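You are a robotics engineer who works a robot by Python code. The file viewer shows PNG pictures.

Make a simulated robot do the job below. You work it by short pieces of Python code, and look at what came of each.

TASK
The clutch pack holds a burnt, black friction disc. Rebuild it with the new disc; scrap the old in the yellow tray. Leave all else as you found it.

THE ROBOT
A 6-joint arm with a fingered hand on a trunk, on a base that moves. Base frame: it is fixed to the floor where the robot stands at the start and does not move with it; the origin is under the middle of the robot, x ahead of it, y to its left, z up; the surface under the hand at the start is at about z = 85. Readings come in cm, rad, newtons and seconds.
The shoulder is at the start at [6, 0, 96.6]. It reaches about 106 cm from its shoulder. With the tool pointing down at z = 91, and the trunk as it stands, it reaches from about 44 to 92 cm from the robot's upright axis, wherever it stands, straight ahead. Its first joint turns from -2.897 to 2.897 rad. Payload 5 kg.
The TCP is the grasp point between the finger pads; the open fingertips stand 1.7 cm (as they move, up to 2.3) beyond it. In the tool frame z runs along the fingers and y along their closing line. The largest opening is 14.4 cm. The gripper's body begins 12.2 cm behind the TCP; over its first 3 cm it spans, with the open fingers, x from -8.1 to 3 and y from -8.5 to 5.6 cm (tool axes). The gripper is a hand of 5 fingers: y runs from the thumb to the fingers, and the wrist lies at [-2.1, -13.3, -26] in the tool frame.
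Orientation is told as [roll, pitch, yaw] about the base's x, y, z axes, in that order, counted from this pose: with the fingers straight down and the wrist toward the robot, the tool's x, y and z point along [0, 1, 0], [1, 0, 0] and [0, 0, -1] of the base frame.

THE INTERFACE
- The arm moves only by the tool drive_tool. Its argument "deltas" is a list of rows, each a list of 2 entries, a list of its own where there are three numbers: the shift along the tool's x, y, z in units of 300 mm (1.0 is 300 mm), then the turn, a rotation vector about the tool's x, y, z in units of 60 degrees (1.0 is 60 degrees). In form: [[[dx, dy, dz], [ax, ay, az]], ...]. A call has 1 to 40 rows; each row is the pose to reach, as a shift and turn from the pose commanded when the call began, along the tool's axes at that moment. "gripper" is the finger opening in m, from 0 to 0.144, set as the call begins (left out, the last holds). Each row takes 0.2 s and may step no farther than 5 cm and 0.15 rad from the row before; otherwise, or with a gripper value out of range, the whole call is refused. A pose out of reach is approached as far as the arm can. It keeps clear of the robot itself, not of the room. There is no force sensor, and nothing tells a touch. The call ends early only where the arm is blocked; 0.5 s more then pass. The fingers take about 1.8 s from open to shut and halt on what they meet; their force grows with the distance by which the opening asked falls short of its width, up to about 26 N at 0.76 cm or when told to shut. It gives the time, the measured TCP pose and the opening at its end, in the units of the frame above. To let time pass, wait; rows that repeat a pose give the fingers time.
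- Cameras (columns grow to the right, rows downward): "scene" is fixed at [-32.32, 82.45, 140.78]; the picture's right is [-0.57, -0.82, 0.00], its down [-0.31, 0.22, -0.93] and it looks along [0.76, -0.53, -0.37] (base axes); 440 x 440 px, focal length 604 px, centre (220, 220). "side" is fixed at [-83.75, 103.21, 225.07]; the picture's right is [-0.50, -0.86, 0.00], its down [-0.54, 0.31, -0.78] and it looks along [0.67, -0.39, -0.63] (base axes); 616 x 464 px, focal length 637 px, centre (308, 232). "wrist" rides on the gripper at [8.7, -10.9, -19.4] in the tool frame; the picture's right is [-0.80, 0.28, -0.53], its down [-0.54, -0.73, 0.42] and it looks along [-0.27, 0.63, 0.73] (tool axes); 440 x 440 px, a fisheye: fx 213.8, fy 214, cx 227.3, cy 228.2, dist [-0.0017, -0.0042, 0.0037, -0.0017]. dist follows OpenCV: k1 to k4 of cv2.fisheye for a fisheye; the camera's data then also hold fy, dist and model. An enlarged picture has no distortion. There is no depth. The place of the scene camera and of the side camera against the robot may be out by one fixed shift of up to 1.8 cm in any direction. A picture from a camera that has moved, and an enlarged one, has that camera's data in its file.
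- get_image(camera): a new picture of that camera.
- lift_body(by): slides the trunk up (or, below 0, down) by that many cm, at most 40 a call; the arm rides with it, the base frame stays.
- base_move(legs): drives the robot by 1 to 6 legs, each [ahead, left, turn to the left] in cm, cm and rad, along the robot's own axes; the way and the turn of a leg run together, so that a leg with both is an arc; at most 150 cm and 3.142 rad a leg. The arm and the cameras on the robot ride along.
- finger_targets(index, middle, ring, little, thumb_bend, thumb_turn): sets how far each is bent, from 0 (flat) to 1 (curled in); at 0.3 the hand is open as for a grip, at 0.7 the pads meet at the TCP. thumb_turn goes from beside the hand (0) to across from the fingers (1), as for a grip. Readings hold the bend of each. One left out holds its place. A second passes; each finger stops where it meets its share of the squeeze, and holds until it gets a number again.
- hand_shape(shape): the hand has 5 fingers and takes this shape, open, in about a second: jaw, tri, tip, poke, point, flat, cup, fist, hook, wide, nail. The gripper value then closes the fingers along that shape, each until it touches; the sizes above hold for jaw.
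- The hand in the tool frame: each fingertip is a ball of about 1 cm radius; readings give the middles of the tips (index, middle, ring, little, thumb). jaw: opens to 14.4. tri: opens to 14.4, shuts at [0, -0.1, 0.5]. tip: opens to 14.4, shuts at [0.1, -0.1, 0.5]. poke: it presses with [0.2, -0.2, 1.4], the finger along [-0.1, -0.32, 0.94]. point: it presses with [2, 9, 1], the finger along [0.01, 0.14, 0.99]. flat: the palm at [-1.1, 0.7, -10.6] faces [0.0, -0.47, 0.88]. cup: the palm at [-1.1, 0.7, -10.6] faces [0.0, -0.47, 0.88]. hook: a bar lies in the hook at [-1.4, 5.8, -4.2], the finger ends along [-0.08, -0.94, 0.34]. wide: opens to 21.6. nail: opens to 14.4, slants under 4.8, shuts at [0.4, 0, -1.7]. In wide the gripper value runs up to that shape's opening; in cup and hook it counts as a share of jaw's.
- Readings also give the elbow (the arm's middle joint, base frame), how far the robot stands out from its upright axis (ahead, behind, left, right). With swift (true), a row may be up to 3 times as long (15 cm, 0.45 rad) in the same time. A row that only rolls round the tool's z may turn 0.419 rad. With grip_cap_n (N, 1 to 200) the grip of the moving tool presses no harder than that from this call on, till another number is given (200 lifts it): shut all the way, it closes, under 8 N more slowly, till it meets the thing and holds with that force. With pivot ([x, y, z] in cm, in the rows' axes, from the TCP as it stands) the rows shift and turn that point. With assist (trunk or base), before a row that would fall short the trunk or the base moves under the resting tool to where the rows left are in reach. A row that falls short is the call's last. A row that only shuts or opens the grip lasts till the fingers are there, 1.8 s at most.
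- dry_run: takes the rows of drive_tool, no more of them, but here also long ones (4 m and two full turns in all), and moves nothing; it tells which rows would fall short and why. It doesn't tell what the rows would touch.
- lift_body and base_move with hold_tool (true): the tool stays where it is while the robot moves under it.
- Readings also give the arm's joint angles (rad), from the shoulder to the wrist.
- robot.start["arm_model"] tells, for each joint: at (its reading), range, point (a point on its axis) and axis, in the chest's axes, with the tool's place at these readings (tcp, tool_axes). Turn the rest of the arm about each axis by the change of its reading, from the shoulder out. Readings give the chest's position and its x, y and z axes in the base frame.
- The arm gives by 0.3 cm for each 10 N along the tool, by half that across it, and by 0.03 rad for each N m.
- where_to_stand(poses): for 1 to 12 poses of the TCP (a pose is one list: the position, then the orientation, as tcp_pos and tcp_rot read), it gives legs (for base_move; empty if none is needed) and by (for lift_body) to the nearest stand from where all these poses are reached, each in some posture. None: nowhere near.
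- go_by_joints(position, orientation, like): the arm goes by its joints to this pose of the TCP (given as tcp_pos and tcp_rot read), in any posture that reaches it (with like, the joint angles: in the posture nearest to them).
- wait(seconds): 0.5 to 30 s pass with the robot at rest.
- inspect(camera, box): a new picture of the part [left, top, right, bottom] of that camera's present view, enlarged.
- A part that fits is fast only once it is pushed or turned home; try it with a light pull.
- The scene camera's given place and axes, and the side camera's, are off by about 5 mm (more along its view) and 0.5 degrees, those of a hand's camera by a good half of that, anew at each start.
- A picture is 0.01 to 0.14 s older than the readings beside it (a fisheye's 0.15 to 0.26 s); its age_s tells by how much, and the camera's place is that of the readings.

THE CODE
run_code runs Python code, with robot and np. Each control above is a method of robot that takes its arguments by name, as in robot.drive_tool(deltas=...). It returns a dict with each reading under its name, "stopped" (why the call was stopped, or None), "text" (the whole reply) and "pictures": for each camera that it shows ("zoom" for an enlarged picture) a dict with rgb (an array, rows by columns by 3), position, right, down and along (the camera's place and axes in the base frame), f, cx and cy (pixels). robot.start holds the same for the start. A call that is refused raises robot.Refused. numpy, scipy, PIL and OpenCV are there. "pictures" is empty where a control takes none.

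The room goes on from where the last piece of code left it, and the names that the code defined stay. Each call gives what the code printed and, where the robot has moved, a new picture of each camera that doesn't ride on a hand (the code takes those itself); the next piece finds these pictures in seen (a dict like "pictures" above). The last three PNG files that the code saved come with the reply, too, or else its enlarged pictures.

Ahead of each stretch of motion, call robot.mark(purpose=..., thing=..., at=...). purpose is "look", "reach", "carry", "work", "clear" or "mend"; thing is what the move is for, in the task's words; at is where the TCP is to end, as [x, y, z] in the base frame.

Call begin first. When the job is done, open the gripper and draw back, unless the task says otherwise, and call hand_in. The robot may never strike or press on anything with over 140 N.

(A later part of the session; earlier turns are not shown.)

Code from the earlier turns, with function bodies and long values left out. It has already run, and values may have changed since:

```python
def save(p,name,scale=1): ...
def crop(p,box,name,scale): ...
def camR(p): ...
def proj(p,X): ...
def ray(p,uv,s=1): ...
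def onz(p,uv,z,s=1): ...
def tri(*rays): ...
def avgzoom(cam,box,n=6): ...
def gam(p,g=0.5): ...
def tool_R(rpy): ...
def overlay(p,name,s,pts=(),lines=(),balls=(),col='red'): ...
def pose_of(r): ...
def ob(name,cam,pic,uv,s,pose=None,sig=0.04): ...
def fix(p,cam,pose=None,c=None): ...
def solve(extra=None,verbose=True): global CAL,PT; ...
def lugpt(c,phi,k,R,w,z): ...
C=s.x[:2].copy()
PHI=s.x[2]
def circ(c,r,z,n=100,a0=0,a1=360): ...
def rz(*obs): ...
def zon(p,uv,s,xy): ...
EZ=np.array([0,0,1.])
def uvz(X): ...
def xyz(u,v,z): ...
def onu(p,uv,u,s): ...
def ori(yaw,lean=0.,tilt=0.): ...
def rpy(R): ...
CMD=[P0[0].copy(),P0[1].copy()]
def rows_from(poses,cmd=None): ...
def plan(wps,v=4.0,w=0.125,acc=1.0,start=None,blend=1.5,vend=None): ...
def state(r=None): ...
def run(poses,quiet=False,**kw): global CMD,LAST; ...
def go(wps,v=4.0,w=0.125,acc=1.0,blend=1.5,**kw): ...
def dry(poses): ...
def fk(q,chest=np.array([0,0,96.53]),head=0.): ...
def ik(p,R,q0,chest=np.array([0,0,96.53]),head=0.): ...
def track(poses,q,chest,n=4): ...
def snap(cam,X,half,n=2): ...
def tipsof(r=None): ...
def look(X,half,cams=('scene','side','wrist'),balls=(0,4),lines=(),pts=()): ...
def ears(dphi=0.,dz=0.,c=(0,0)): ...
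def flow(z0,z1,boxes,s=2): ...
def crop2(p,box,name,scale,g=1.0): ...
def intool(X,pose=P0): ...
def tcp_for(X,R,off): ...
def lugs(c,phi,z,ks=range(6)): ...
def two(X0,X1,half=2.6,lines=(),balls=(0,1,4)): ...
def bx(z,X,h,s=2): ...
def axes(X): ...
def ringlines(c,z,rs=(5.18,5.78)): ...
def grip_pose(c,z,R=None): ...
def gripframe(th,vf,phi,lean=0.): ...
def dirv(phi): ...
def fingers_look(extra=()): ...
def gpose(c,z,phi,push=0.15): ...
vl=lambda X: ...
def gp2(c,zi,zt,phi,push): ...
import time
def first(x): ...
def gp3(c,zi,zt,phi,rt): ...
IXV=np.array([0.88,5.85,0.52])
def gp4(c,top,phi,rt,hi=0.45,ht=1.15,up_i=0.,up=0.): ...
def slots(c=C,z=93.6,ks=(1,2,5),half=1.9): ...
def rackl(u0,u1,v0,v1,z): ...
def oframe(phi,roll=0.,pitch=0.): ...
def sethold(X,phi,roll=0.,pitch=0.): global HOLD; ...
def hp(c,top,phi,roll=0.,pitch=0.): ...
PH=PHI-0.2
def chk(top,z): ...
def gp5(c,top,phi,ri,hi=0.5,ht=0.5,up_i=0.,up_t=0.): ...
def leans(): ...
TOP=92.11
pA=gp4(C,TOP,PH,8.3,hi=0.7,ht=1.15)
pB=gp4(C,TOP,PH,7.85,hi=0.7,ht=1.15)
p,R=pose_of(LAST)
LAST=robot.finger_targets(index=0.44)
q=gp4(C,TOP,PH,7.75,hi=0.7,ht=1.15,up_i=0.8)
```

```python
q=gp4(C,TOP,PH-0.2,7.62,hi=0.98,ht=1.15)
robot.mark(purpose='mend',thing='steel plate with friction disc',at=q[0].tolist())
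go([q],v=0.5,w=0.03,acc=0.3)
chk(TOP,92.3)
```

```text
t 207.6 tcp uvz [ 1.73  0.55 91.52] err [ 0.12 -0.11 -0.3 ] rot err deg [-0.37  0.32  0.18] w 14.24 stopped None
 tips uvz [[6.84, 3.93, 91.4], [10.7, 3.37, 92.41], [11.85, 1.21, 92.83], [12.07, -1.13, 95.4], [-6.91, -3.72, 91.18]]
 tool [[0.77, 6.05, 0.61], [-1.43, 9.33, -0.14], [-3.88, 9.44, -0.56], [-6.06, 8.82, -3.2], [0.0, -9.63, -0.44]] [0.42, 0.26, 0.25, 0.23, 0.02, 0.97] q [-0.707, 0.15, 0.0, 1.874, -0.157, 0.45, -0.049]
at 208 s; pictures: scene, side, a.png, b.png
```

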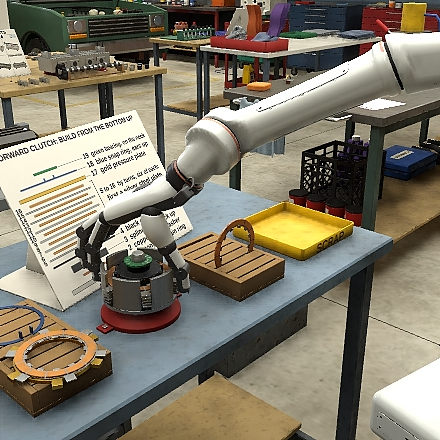

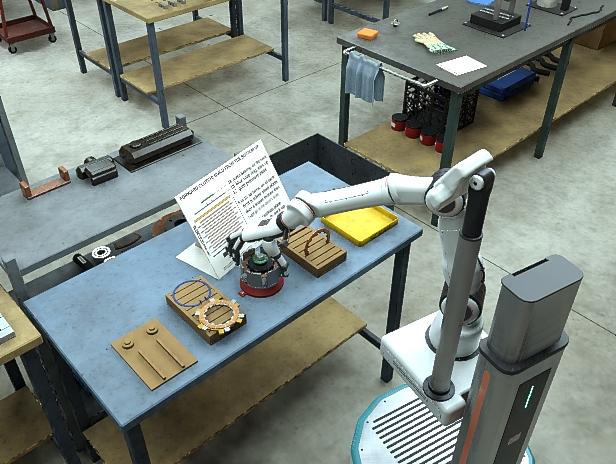

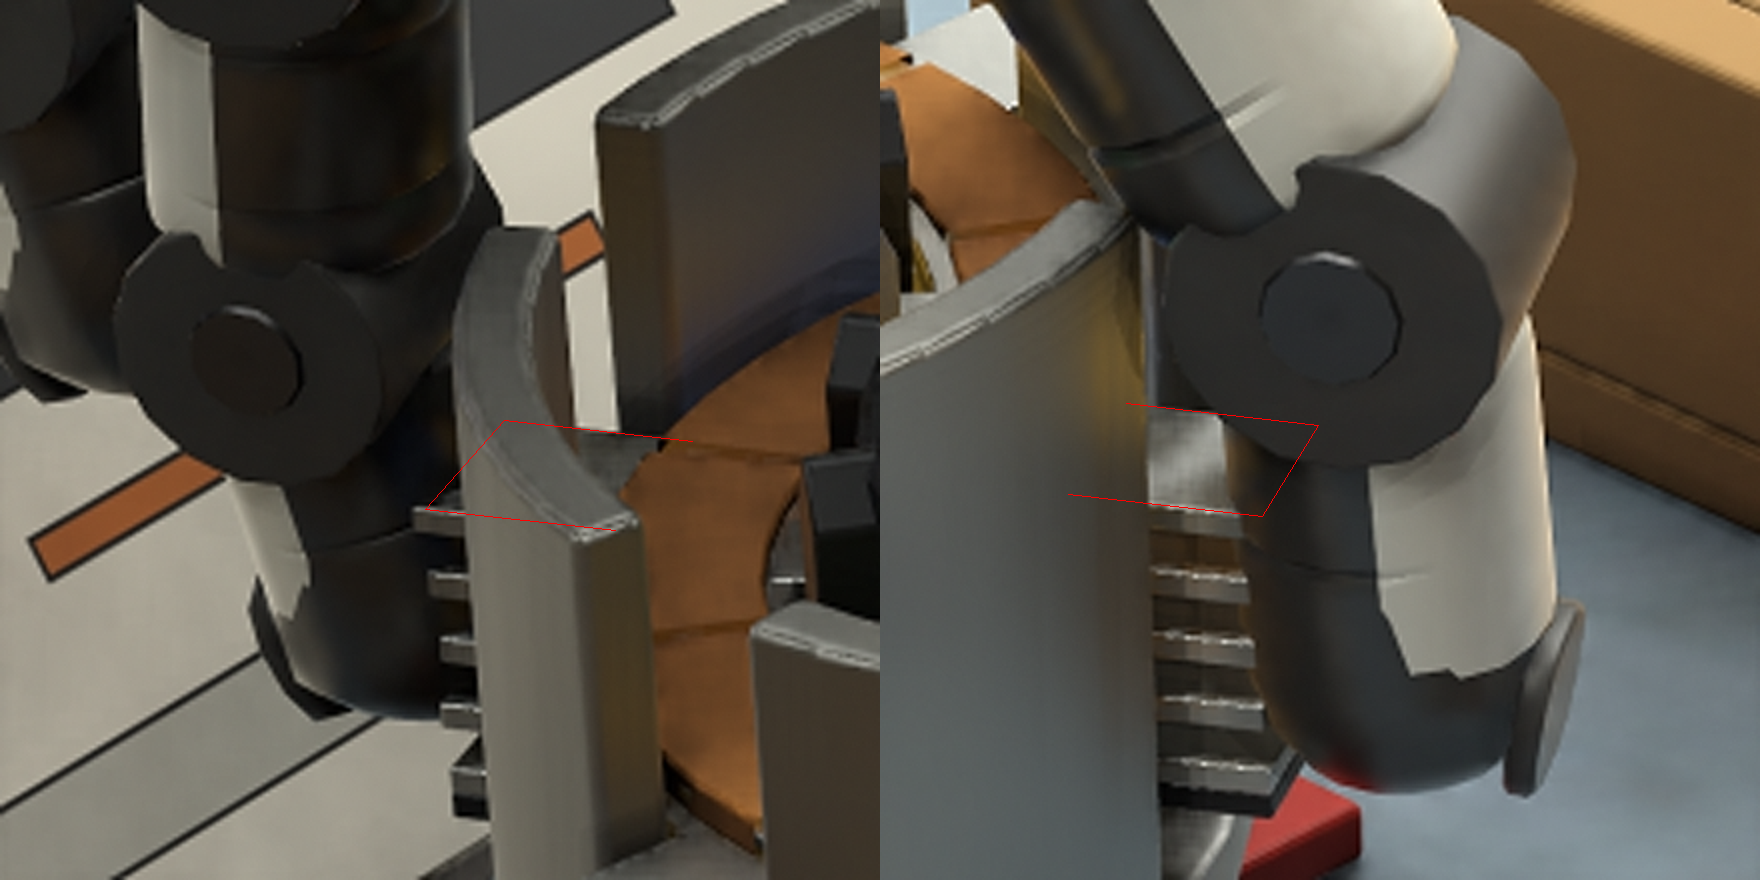

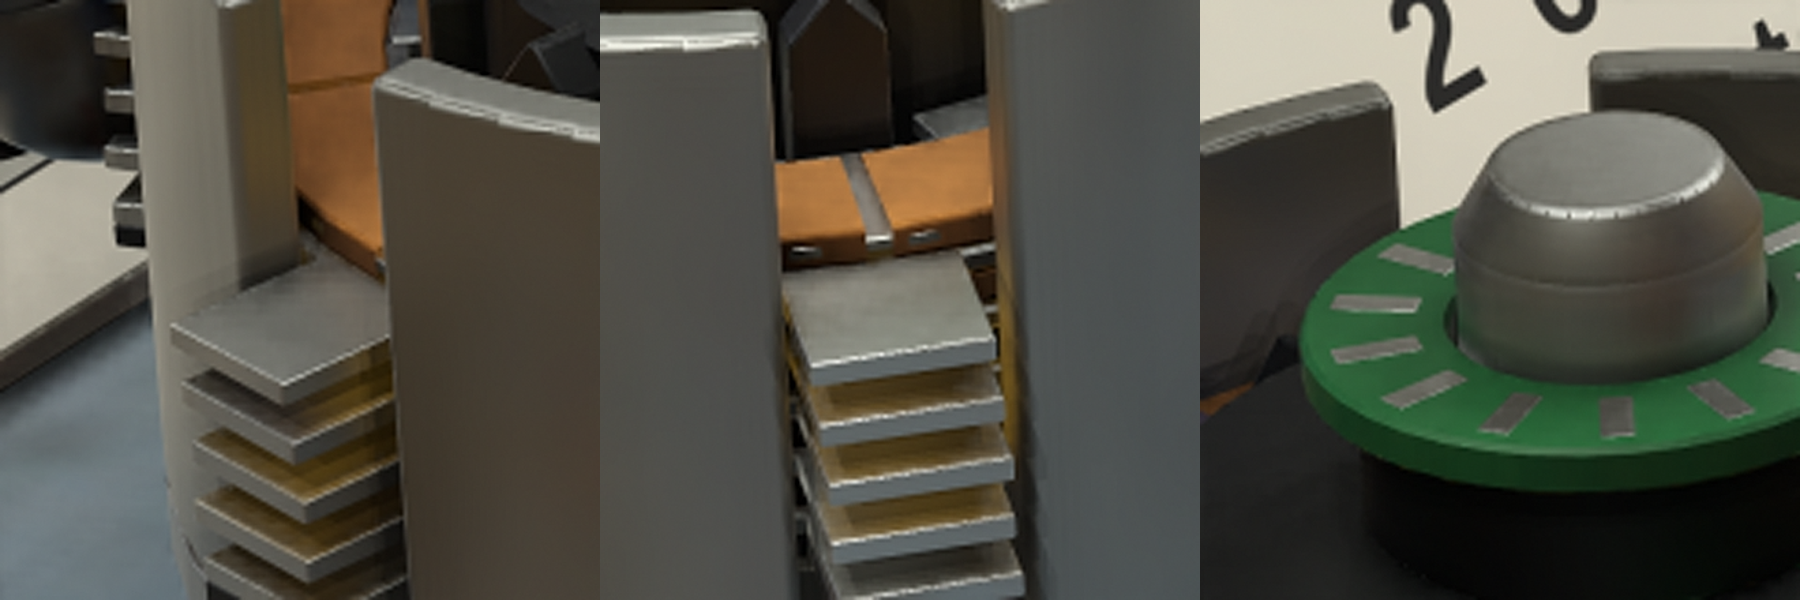

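```python
q=gp4(C,TOP,PH-0.2,7.58,hi=0.98,ht=1.15,up_i=1.0,up=0.05)
robot.mark(purpose='carry',thing='steel plate with friction disc',at=q[0].tolist())
go([q],v=0.3,w=0.02,acc=0.2)
chk(TOP,92.5)
```

```text
t 209.4 tcp uvz [ 1.89  0.4  92.21] err [ 0.03  0.07 -0.31] rot err deg [-0.23 -0.08  0.25] w 13.77 stopped None
 tips uvz [[6.62, 3.74, 92.5], [10.79, 3.17, 93.67], [11.92, 0.99, 94.08], [12.0, -1.42, 96.59], [-6.66, -3.73, 91.23]]
 tool [[0.91, 5.71, 0.54], [-1.43, 9.33, -0.14], [-3.88, 9.44, -0.56], [-6.06, 8.82, -3.2], [0.06, -9.53, -0.39]] [0.44, 0.26, 0.25, 0.22, 0.04, 0.97] q [-0.703, 0.113, 0.0, 1.93, -0.126, 0.356, -0.03]
at 209 s; pictures: scene, side, a.png, b.png
```

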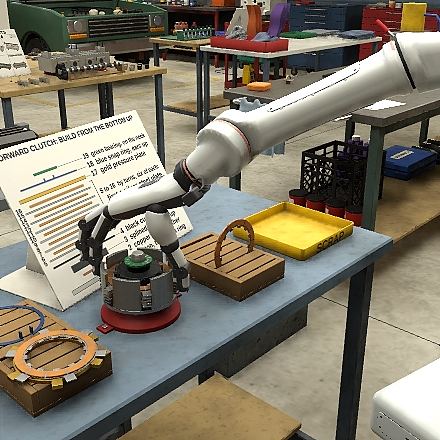

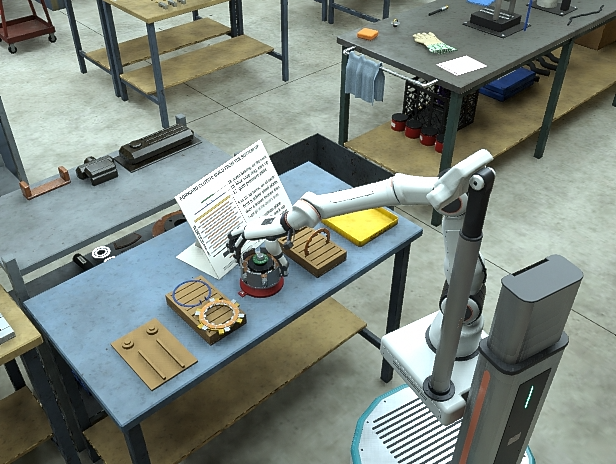

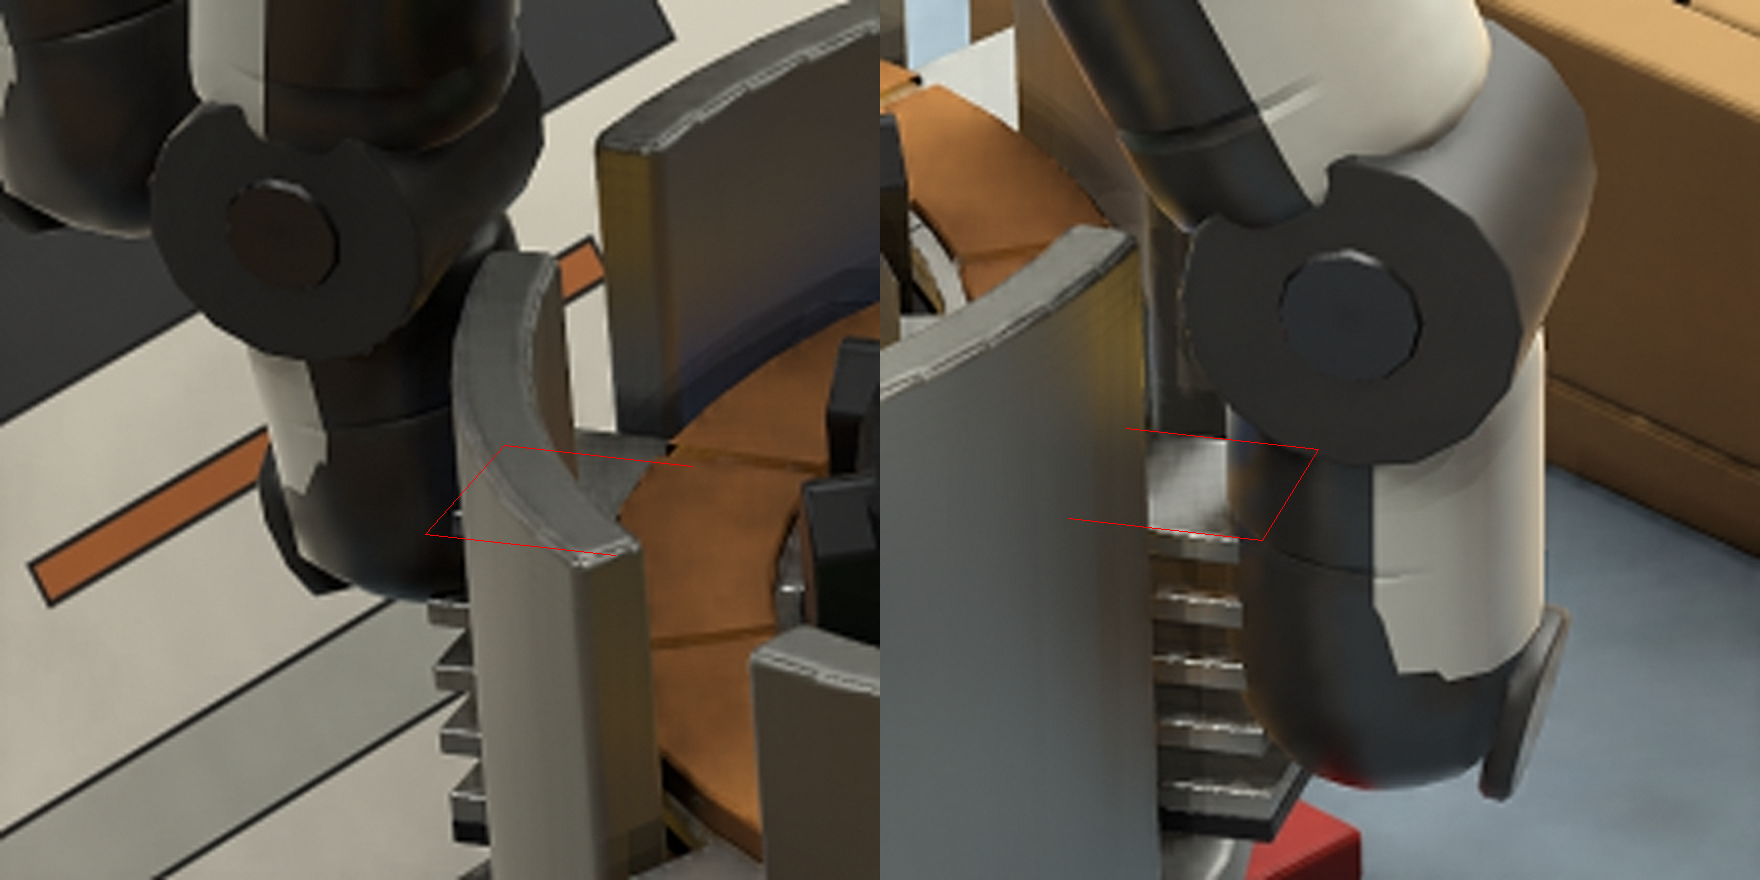

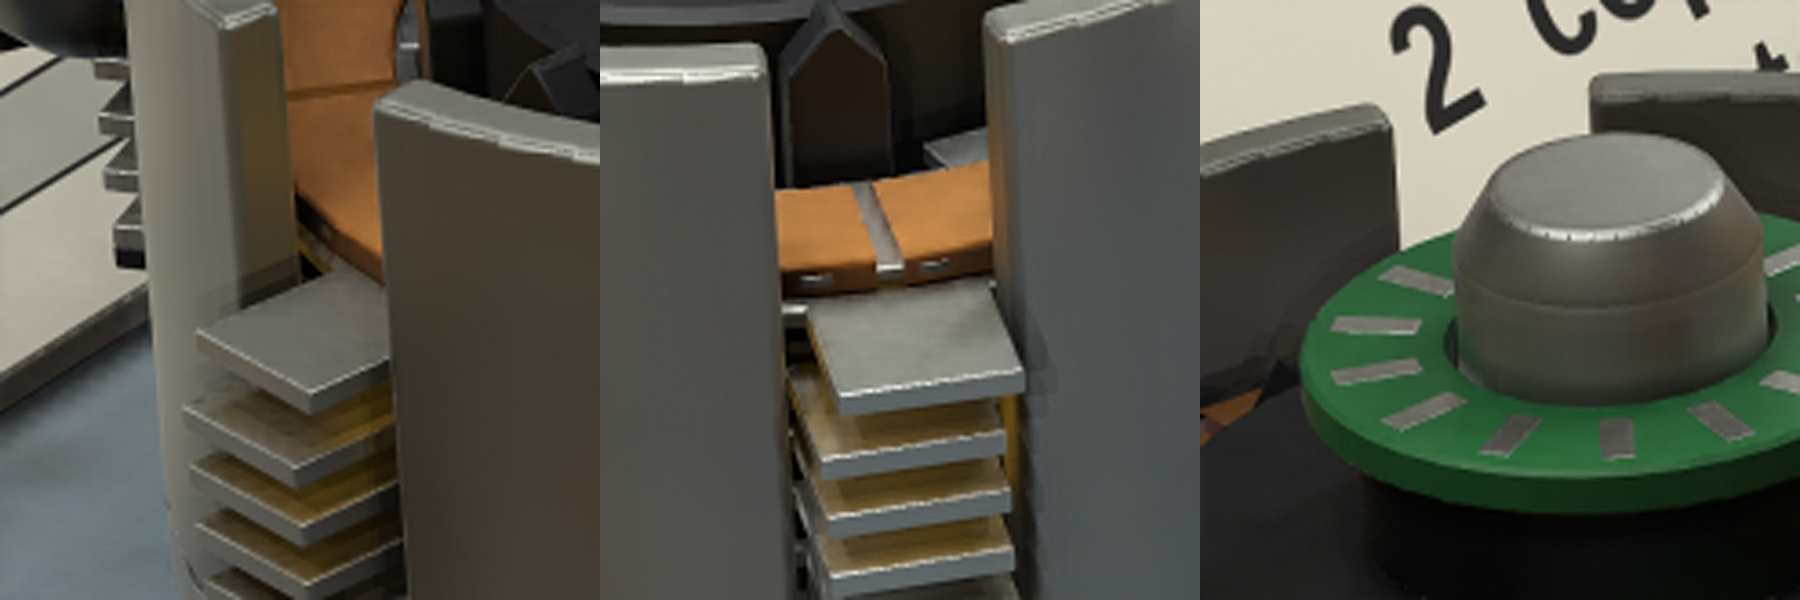

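```python
q=gp4(C,TOP,PH-0.2,7.68,hi=0.80,ht=1.2)
robot.mark(purpose='mend',thing='steel plate with friction disc',at=q[0].tolist())
go([q],v=0.5,w=0.03,acc=0.3)
LAST=robot.finger_targets(index=0.47); state()
snap('scene',np.r_[C,93],3,n=1); time.sleep(1)
chk(TOP,92.3)
```

```text
t 210.6 tcp uvz [ 1.75  0.34 91.44] err [ 0.04  0.06 -0.13] rot err deg [-0.38  0.07  0.28] w 14.28 stopped None
 tips uvz [[6.77, 3.92, 91.37], [10.71, 3.14, 92.43], [11.85, 0.97, 92.84], [12.16, -1.35, 95.5], [-6.93, -3.88, 91.09]]
 tool [[1.0, 6.05, 0.64], [-1.43, 9.33, -0.14], [-3.88, 9.44, -0.56], [-6.08, 8.94, -3.3], [0.04, -9.64, -0.54]] [0.42, 0.26, 0.25, 0.22, 0.02, 0.97] q [-0.705, 0.14, 0.0, 1.894, -0.145, 0.426, -0.049]
t 211.6 tcp uvz [ 1.93  0.38 91.69] err [-0.14  0.02 -0.38] rot err deg [-0.25  0.32  0.19] w 13.72 stopped None
 tips uvz [[6.56, 3.6, 91.62], [10.88, 3.2, 92.71], [12.03, 1.03, 93.13], [12.33, -1.29, 95.8], [-6.69, -3.76, 91.15]]
 tool [[0.84, 5.54, 0.6], [-1.43, 9.33, -0.14], [-3.88, 9.44, -0.56], [-6.08, 8.94, -3.3], [0.1, -9.57, -0.37]] [0.44, 0.26, 0.25, 0.21, 0.04, 0.97] q [-0.705, 0.14, 0.0, 1.89, -0.15, 0.429, -0.045]
at 212 s; pictures: scene, side, a.png, b.png
```

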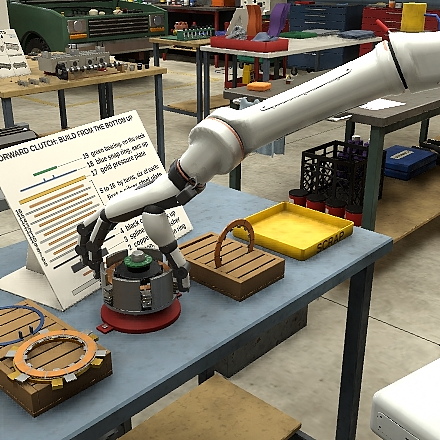

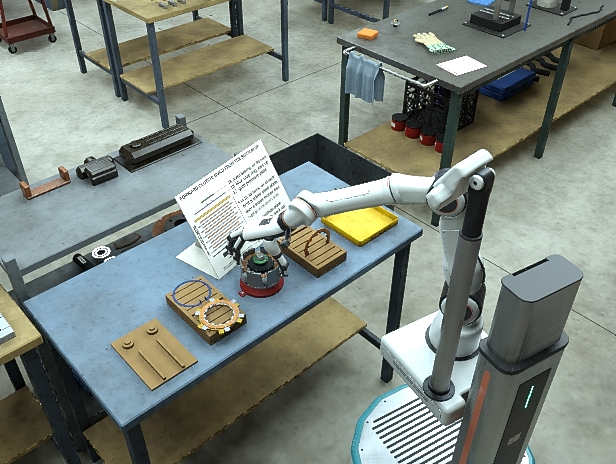

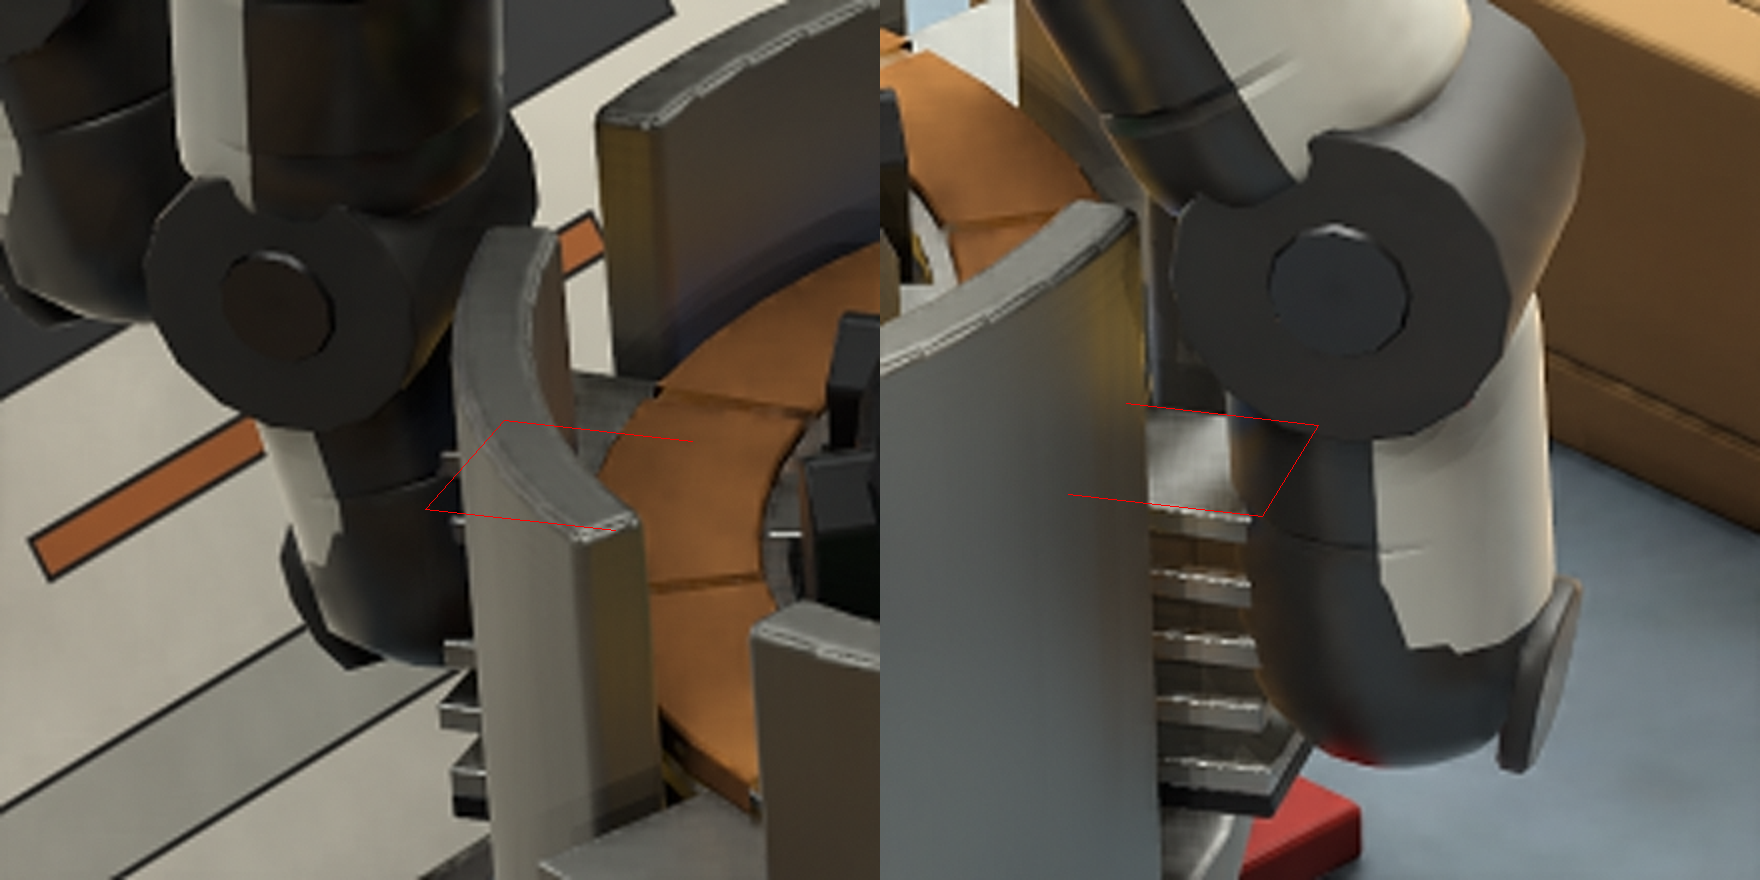

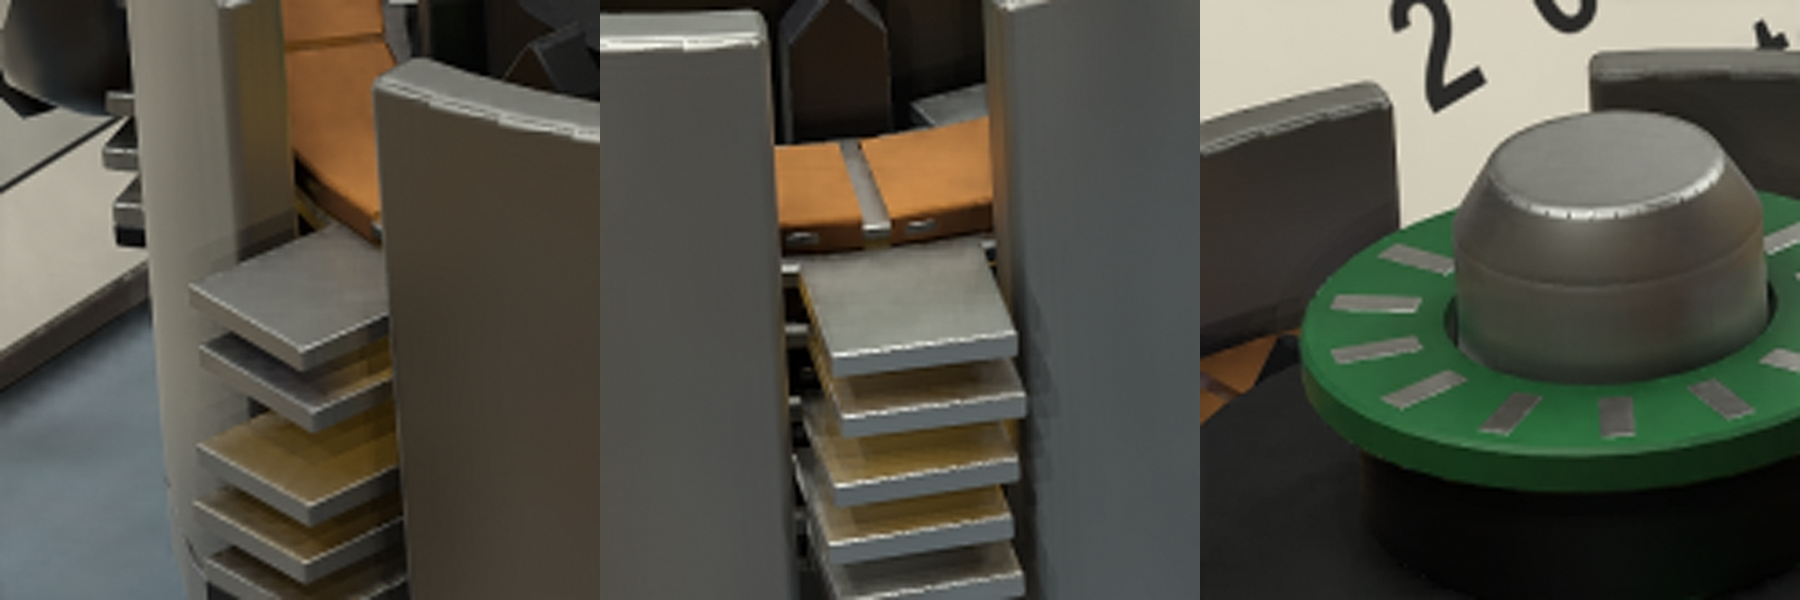

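```python
q=gp4(C,TOP,PH-0.3,7.52,hi=0.80,ht=1.35,up_i=0.8)
robot.mark(purpose='carry',thing='steel plates with friction discs',at=q[0].tolist())
go([q],v=0.3,w=0.02,acc=0.2)
chk(TOP,92.5)
```

```text
t 213.1 tcp uvz [ 2.03  0.59 91.97] err [-0.07 -0.1  -0.21] rot err deg [-0.01 -0.45  0.21] w 13.38 stopped None
 tips uvz [[6.33, 3.82, 92.15], [10.93, 3.36, 93.46], [12.06, 1.17, 93.87], [12.23, -1.22, 96.49], [-6.56, -3.51, 90.94]]
 tool [[1.01, 5.25, 0.6], [-1.43, 9.33, -0.14], [-3.88, 9.44, -0.56], [-6.08, 8.94, -3.3], [0.1, -9.57, -0.37]] [0.47, 0.26, 0.25, 0.21, 0.02, 0.97] q [-0.705, 0.117, 0.0, 1.934, -0.138, 0.34, -0.007]
at 213 s; pictures: scene, side, a.png, b.png
```

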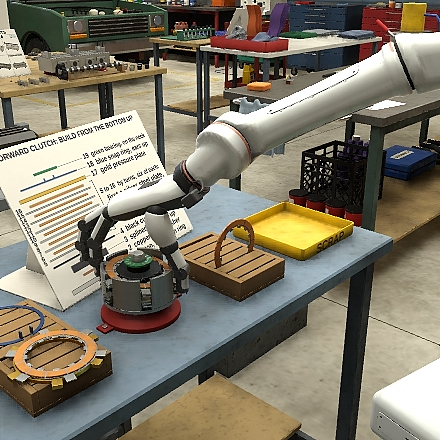

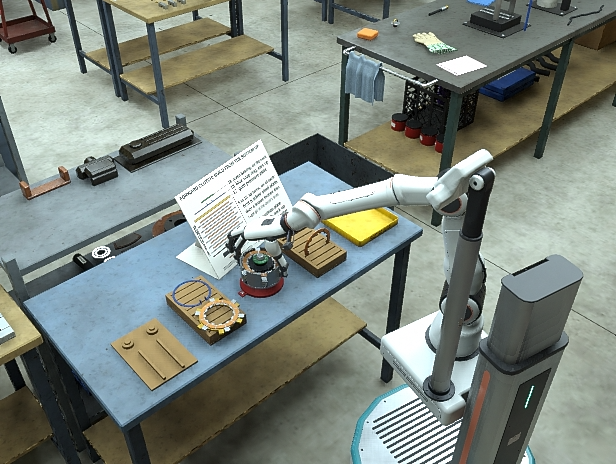

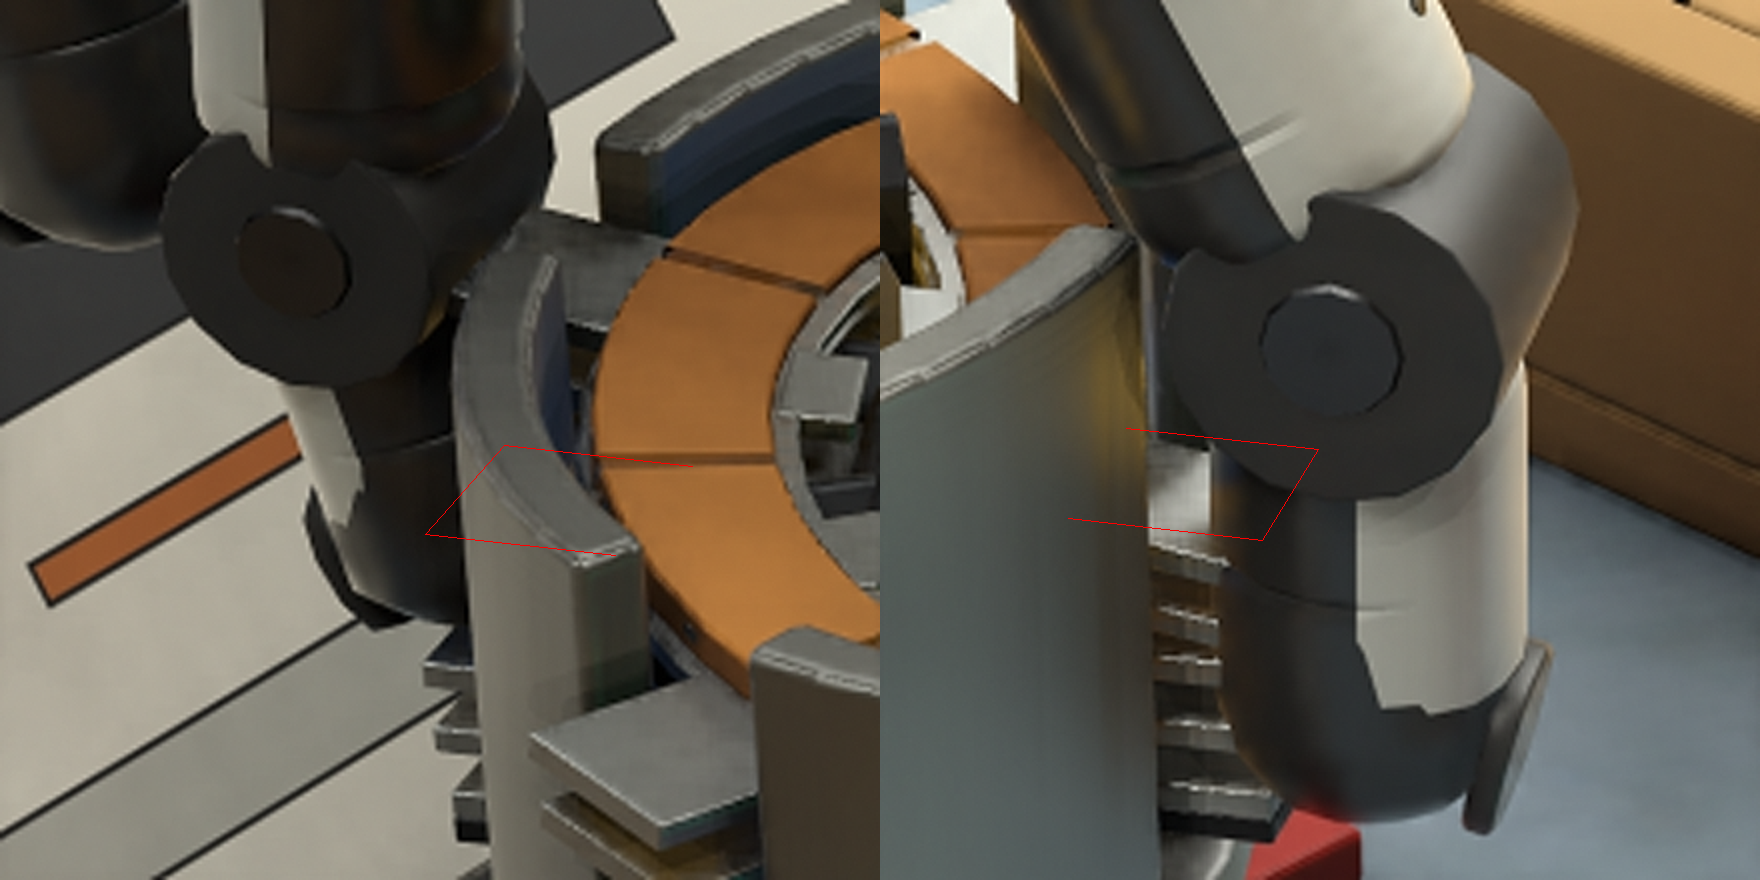

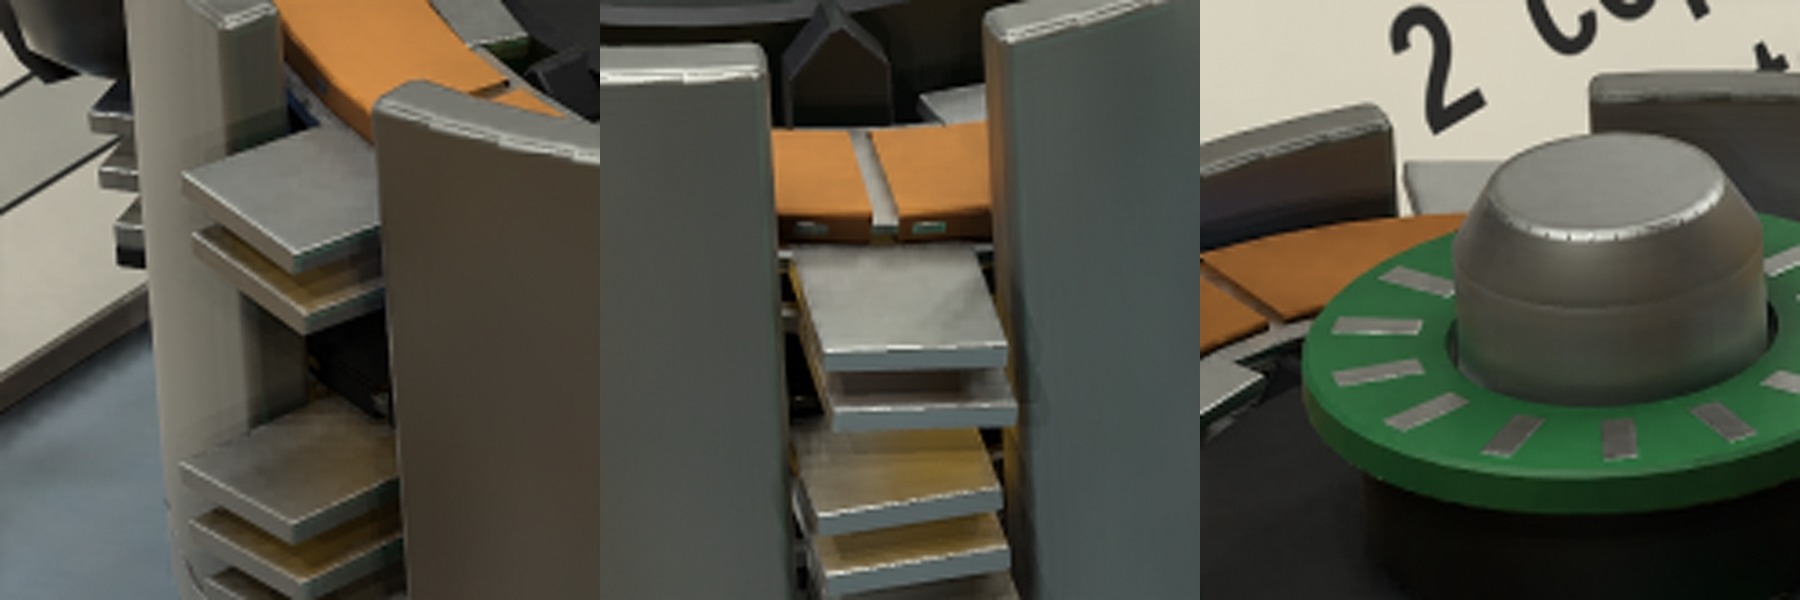

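```python
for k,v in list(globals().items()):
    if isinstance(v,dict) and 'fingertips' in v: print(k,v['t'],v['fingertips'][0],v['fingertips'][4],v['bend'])
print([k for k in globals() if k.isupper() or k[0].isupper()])
print(HOLD)
leans()
z=snap('scene',np.r_[C[:2],92]+6*dirv(PHI+60),2.5); save(gam(z,0.6),'c.png',2)
```

```text
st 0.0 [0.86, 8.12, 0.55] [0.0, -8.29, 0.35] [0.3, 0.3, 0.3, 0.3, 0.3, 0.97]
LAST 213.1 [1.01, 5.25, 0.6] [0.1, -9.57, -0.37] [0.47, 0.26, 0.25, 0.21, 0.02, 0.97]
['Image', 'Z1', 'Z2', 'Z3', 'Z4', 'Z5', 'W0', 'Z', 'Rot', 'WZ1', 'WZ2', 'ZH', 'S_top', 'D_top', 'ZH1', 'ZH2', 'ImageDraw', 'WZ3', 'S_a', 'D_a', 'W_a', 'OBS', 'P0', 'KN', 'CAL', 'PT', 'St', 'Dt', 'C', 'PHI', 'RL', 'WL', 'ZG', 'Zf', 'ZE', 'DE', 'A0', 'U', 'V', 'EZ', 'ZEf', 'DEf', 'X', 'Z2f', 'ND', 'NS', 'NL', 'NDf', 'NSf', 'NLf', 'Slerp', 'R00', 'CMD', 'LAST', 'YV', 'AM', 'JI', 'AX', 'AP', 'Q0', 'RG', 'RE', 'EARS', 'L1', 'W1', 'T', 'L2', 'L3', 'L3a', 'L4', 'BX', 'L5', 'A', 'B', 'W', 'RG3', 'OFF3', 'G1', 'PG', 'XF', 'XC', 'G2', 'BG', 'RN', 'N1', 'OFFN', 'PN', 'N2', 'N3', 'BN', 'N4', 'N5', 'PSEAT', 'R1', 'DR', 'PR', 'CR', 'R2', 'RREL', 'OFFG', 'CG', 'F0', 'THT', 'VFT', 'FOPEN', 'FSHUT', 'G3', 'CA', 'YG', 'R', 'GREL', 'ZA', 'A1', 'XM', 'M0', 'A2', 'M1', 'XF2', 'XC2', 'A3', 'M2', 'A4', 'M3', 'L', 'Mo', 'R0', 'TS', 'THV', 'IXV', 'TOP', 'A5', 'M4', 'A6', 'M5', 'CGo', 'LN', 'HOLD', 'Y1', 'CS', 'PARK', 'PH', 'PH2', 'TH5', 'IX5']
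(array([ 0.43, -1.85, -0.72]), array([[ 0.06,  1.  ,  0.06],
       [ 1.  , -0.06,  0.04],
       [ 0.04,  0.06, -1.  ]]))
at 213 s; pictures: a.png, b.png, c.png
```

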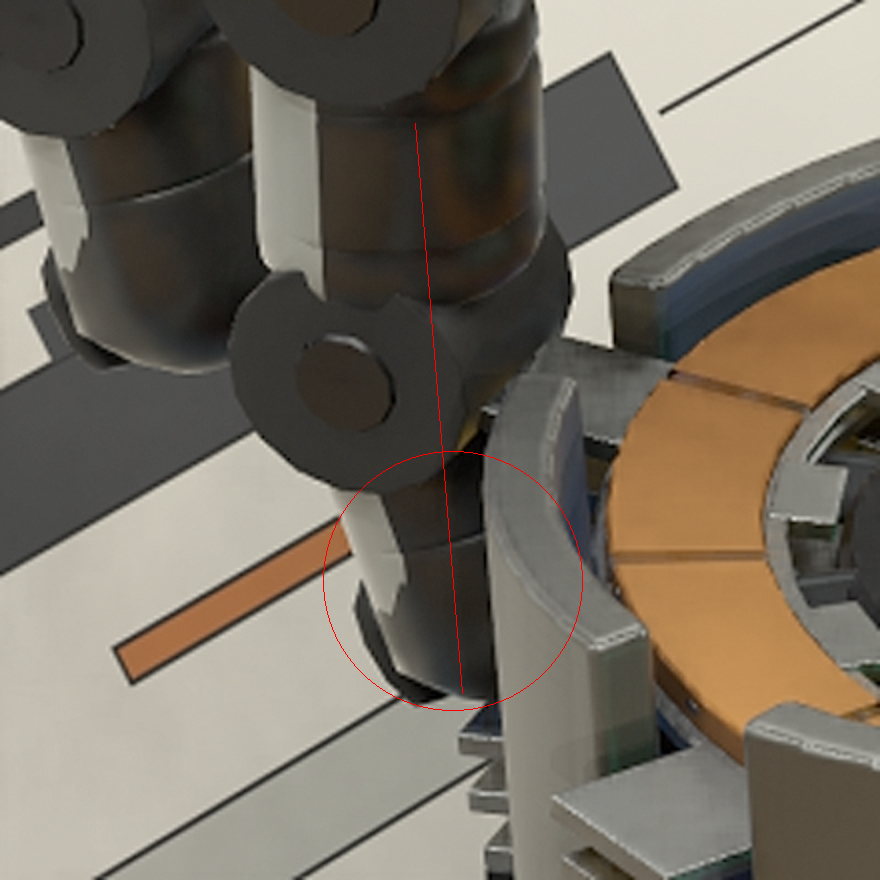

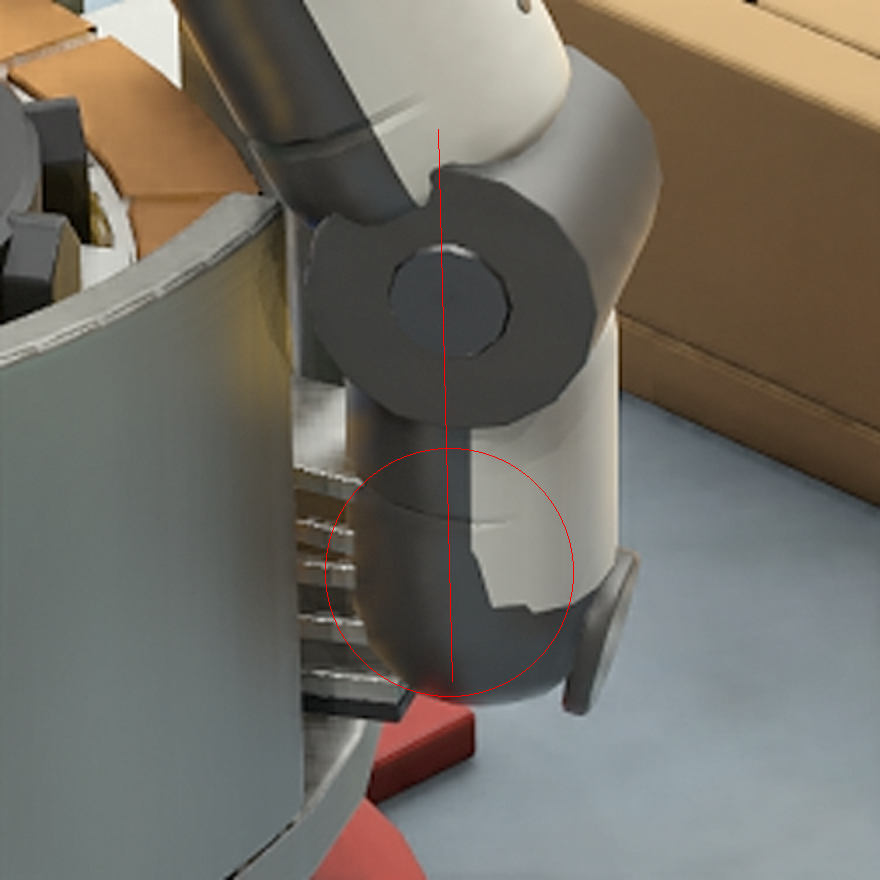

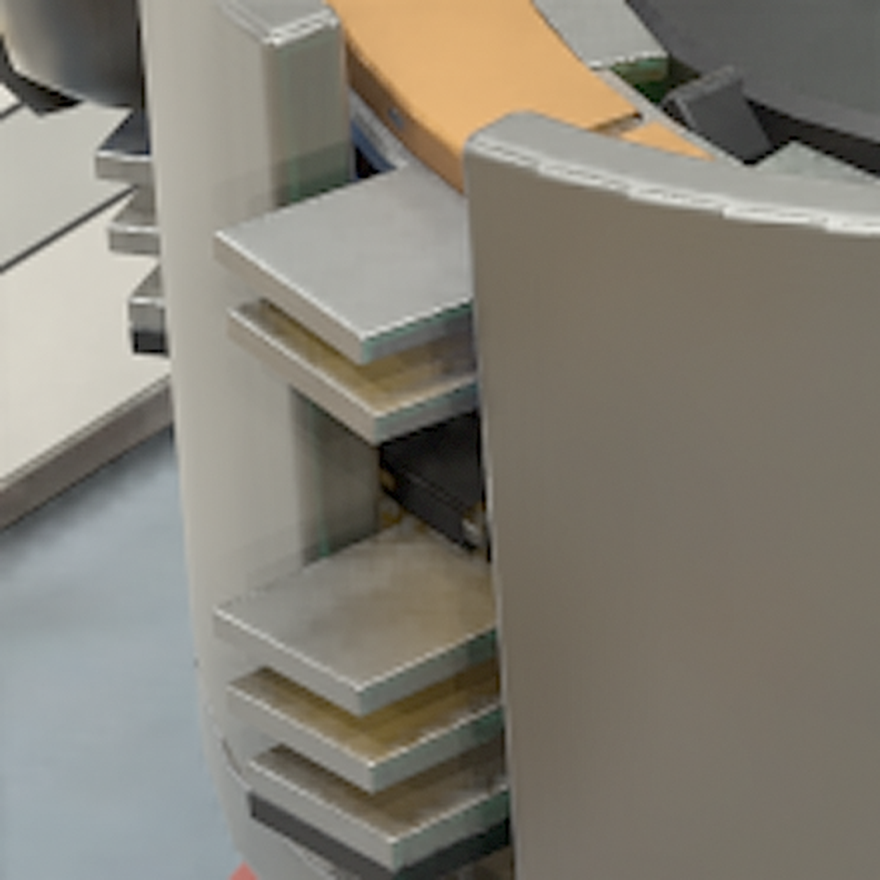

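```python
q=gp4(C,TOP,PH-0.3,7.52,hi=0.80,ht=1.35,up_i=0.45,up=0.6)
robot.mark(purpose='carry',thing='steel plates with friction discs',at=q[0].tolist())
go([q],v=0.25,w=0.02,acc=0.15)
chk(TOP,92.5)
```

```text
t 213.9 tcp uvz [ 1.93  0.52 92.07] err [ 0.02 -0.04  0.07] rot err deg [0.01 0.1  0.2 ] w 13.42 stopped None
 tips uvz [[6.29, 3.63, 92.02], [10.85, 3.3, 93.42], [11.98, 1.13, 93.85], [12.19, -1.23, 96.49], [-6.65, -3.7, 91.4]]
 tool [[0.87, 5.23, 0.74], [-1.43, 9.33, -0.14], [-3.88, 9.44, -0.56], [-6.08, 8.94, -3.3], [-0.01, -9.57, -0.59]] [0.46, 0.26, 0.25, 0.21, 0.02, 0.97] q [-0.709, 0.124, 0.0, 1.915, -0.161, 0.379, -0.009]
at 214 s; pictures: scene, side, a.png, b.png
```

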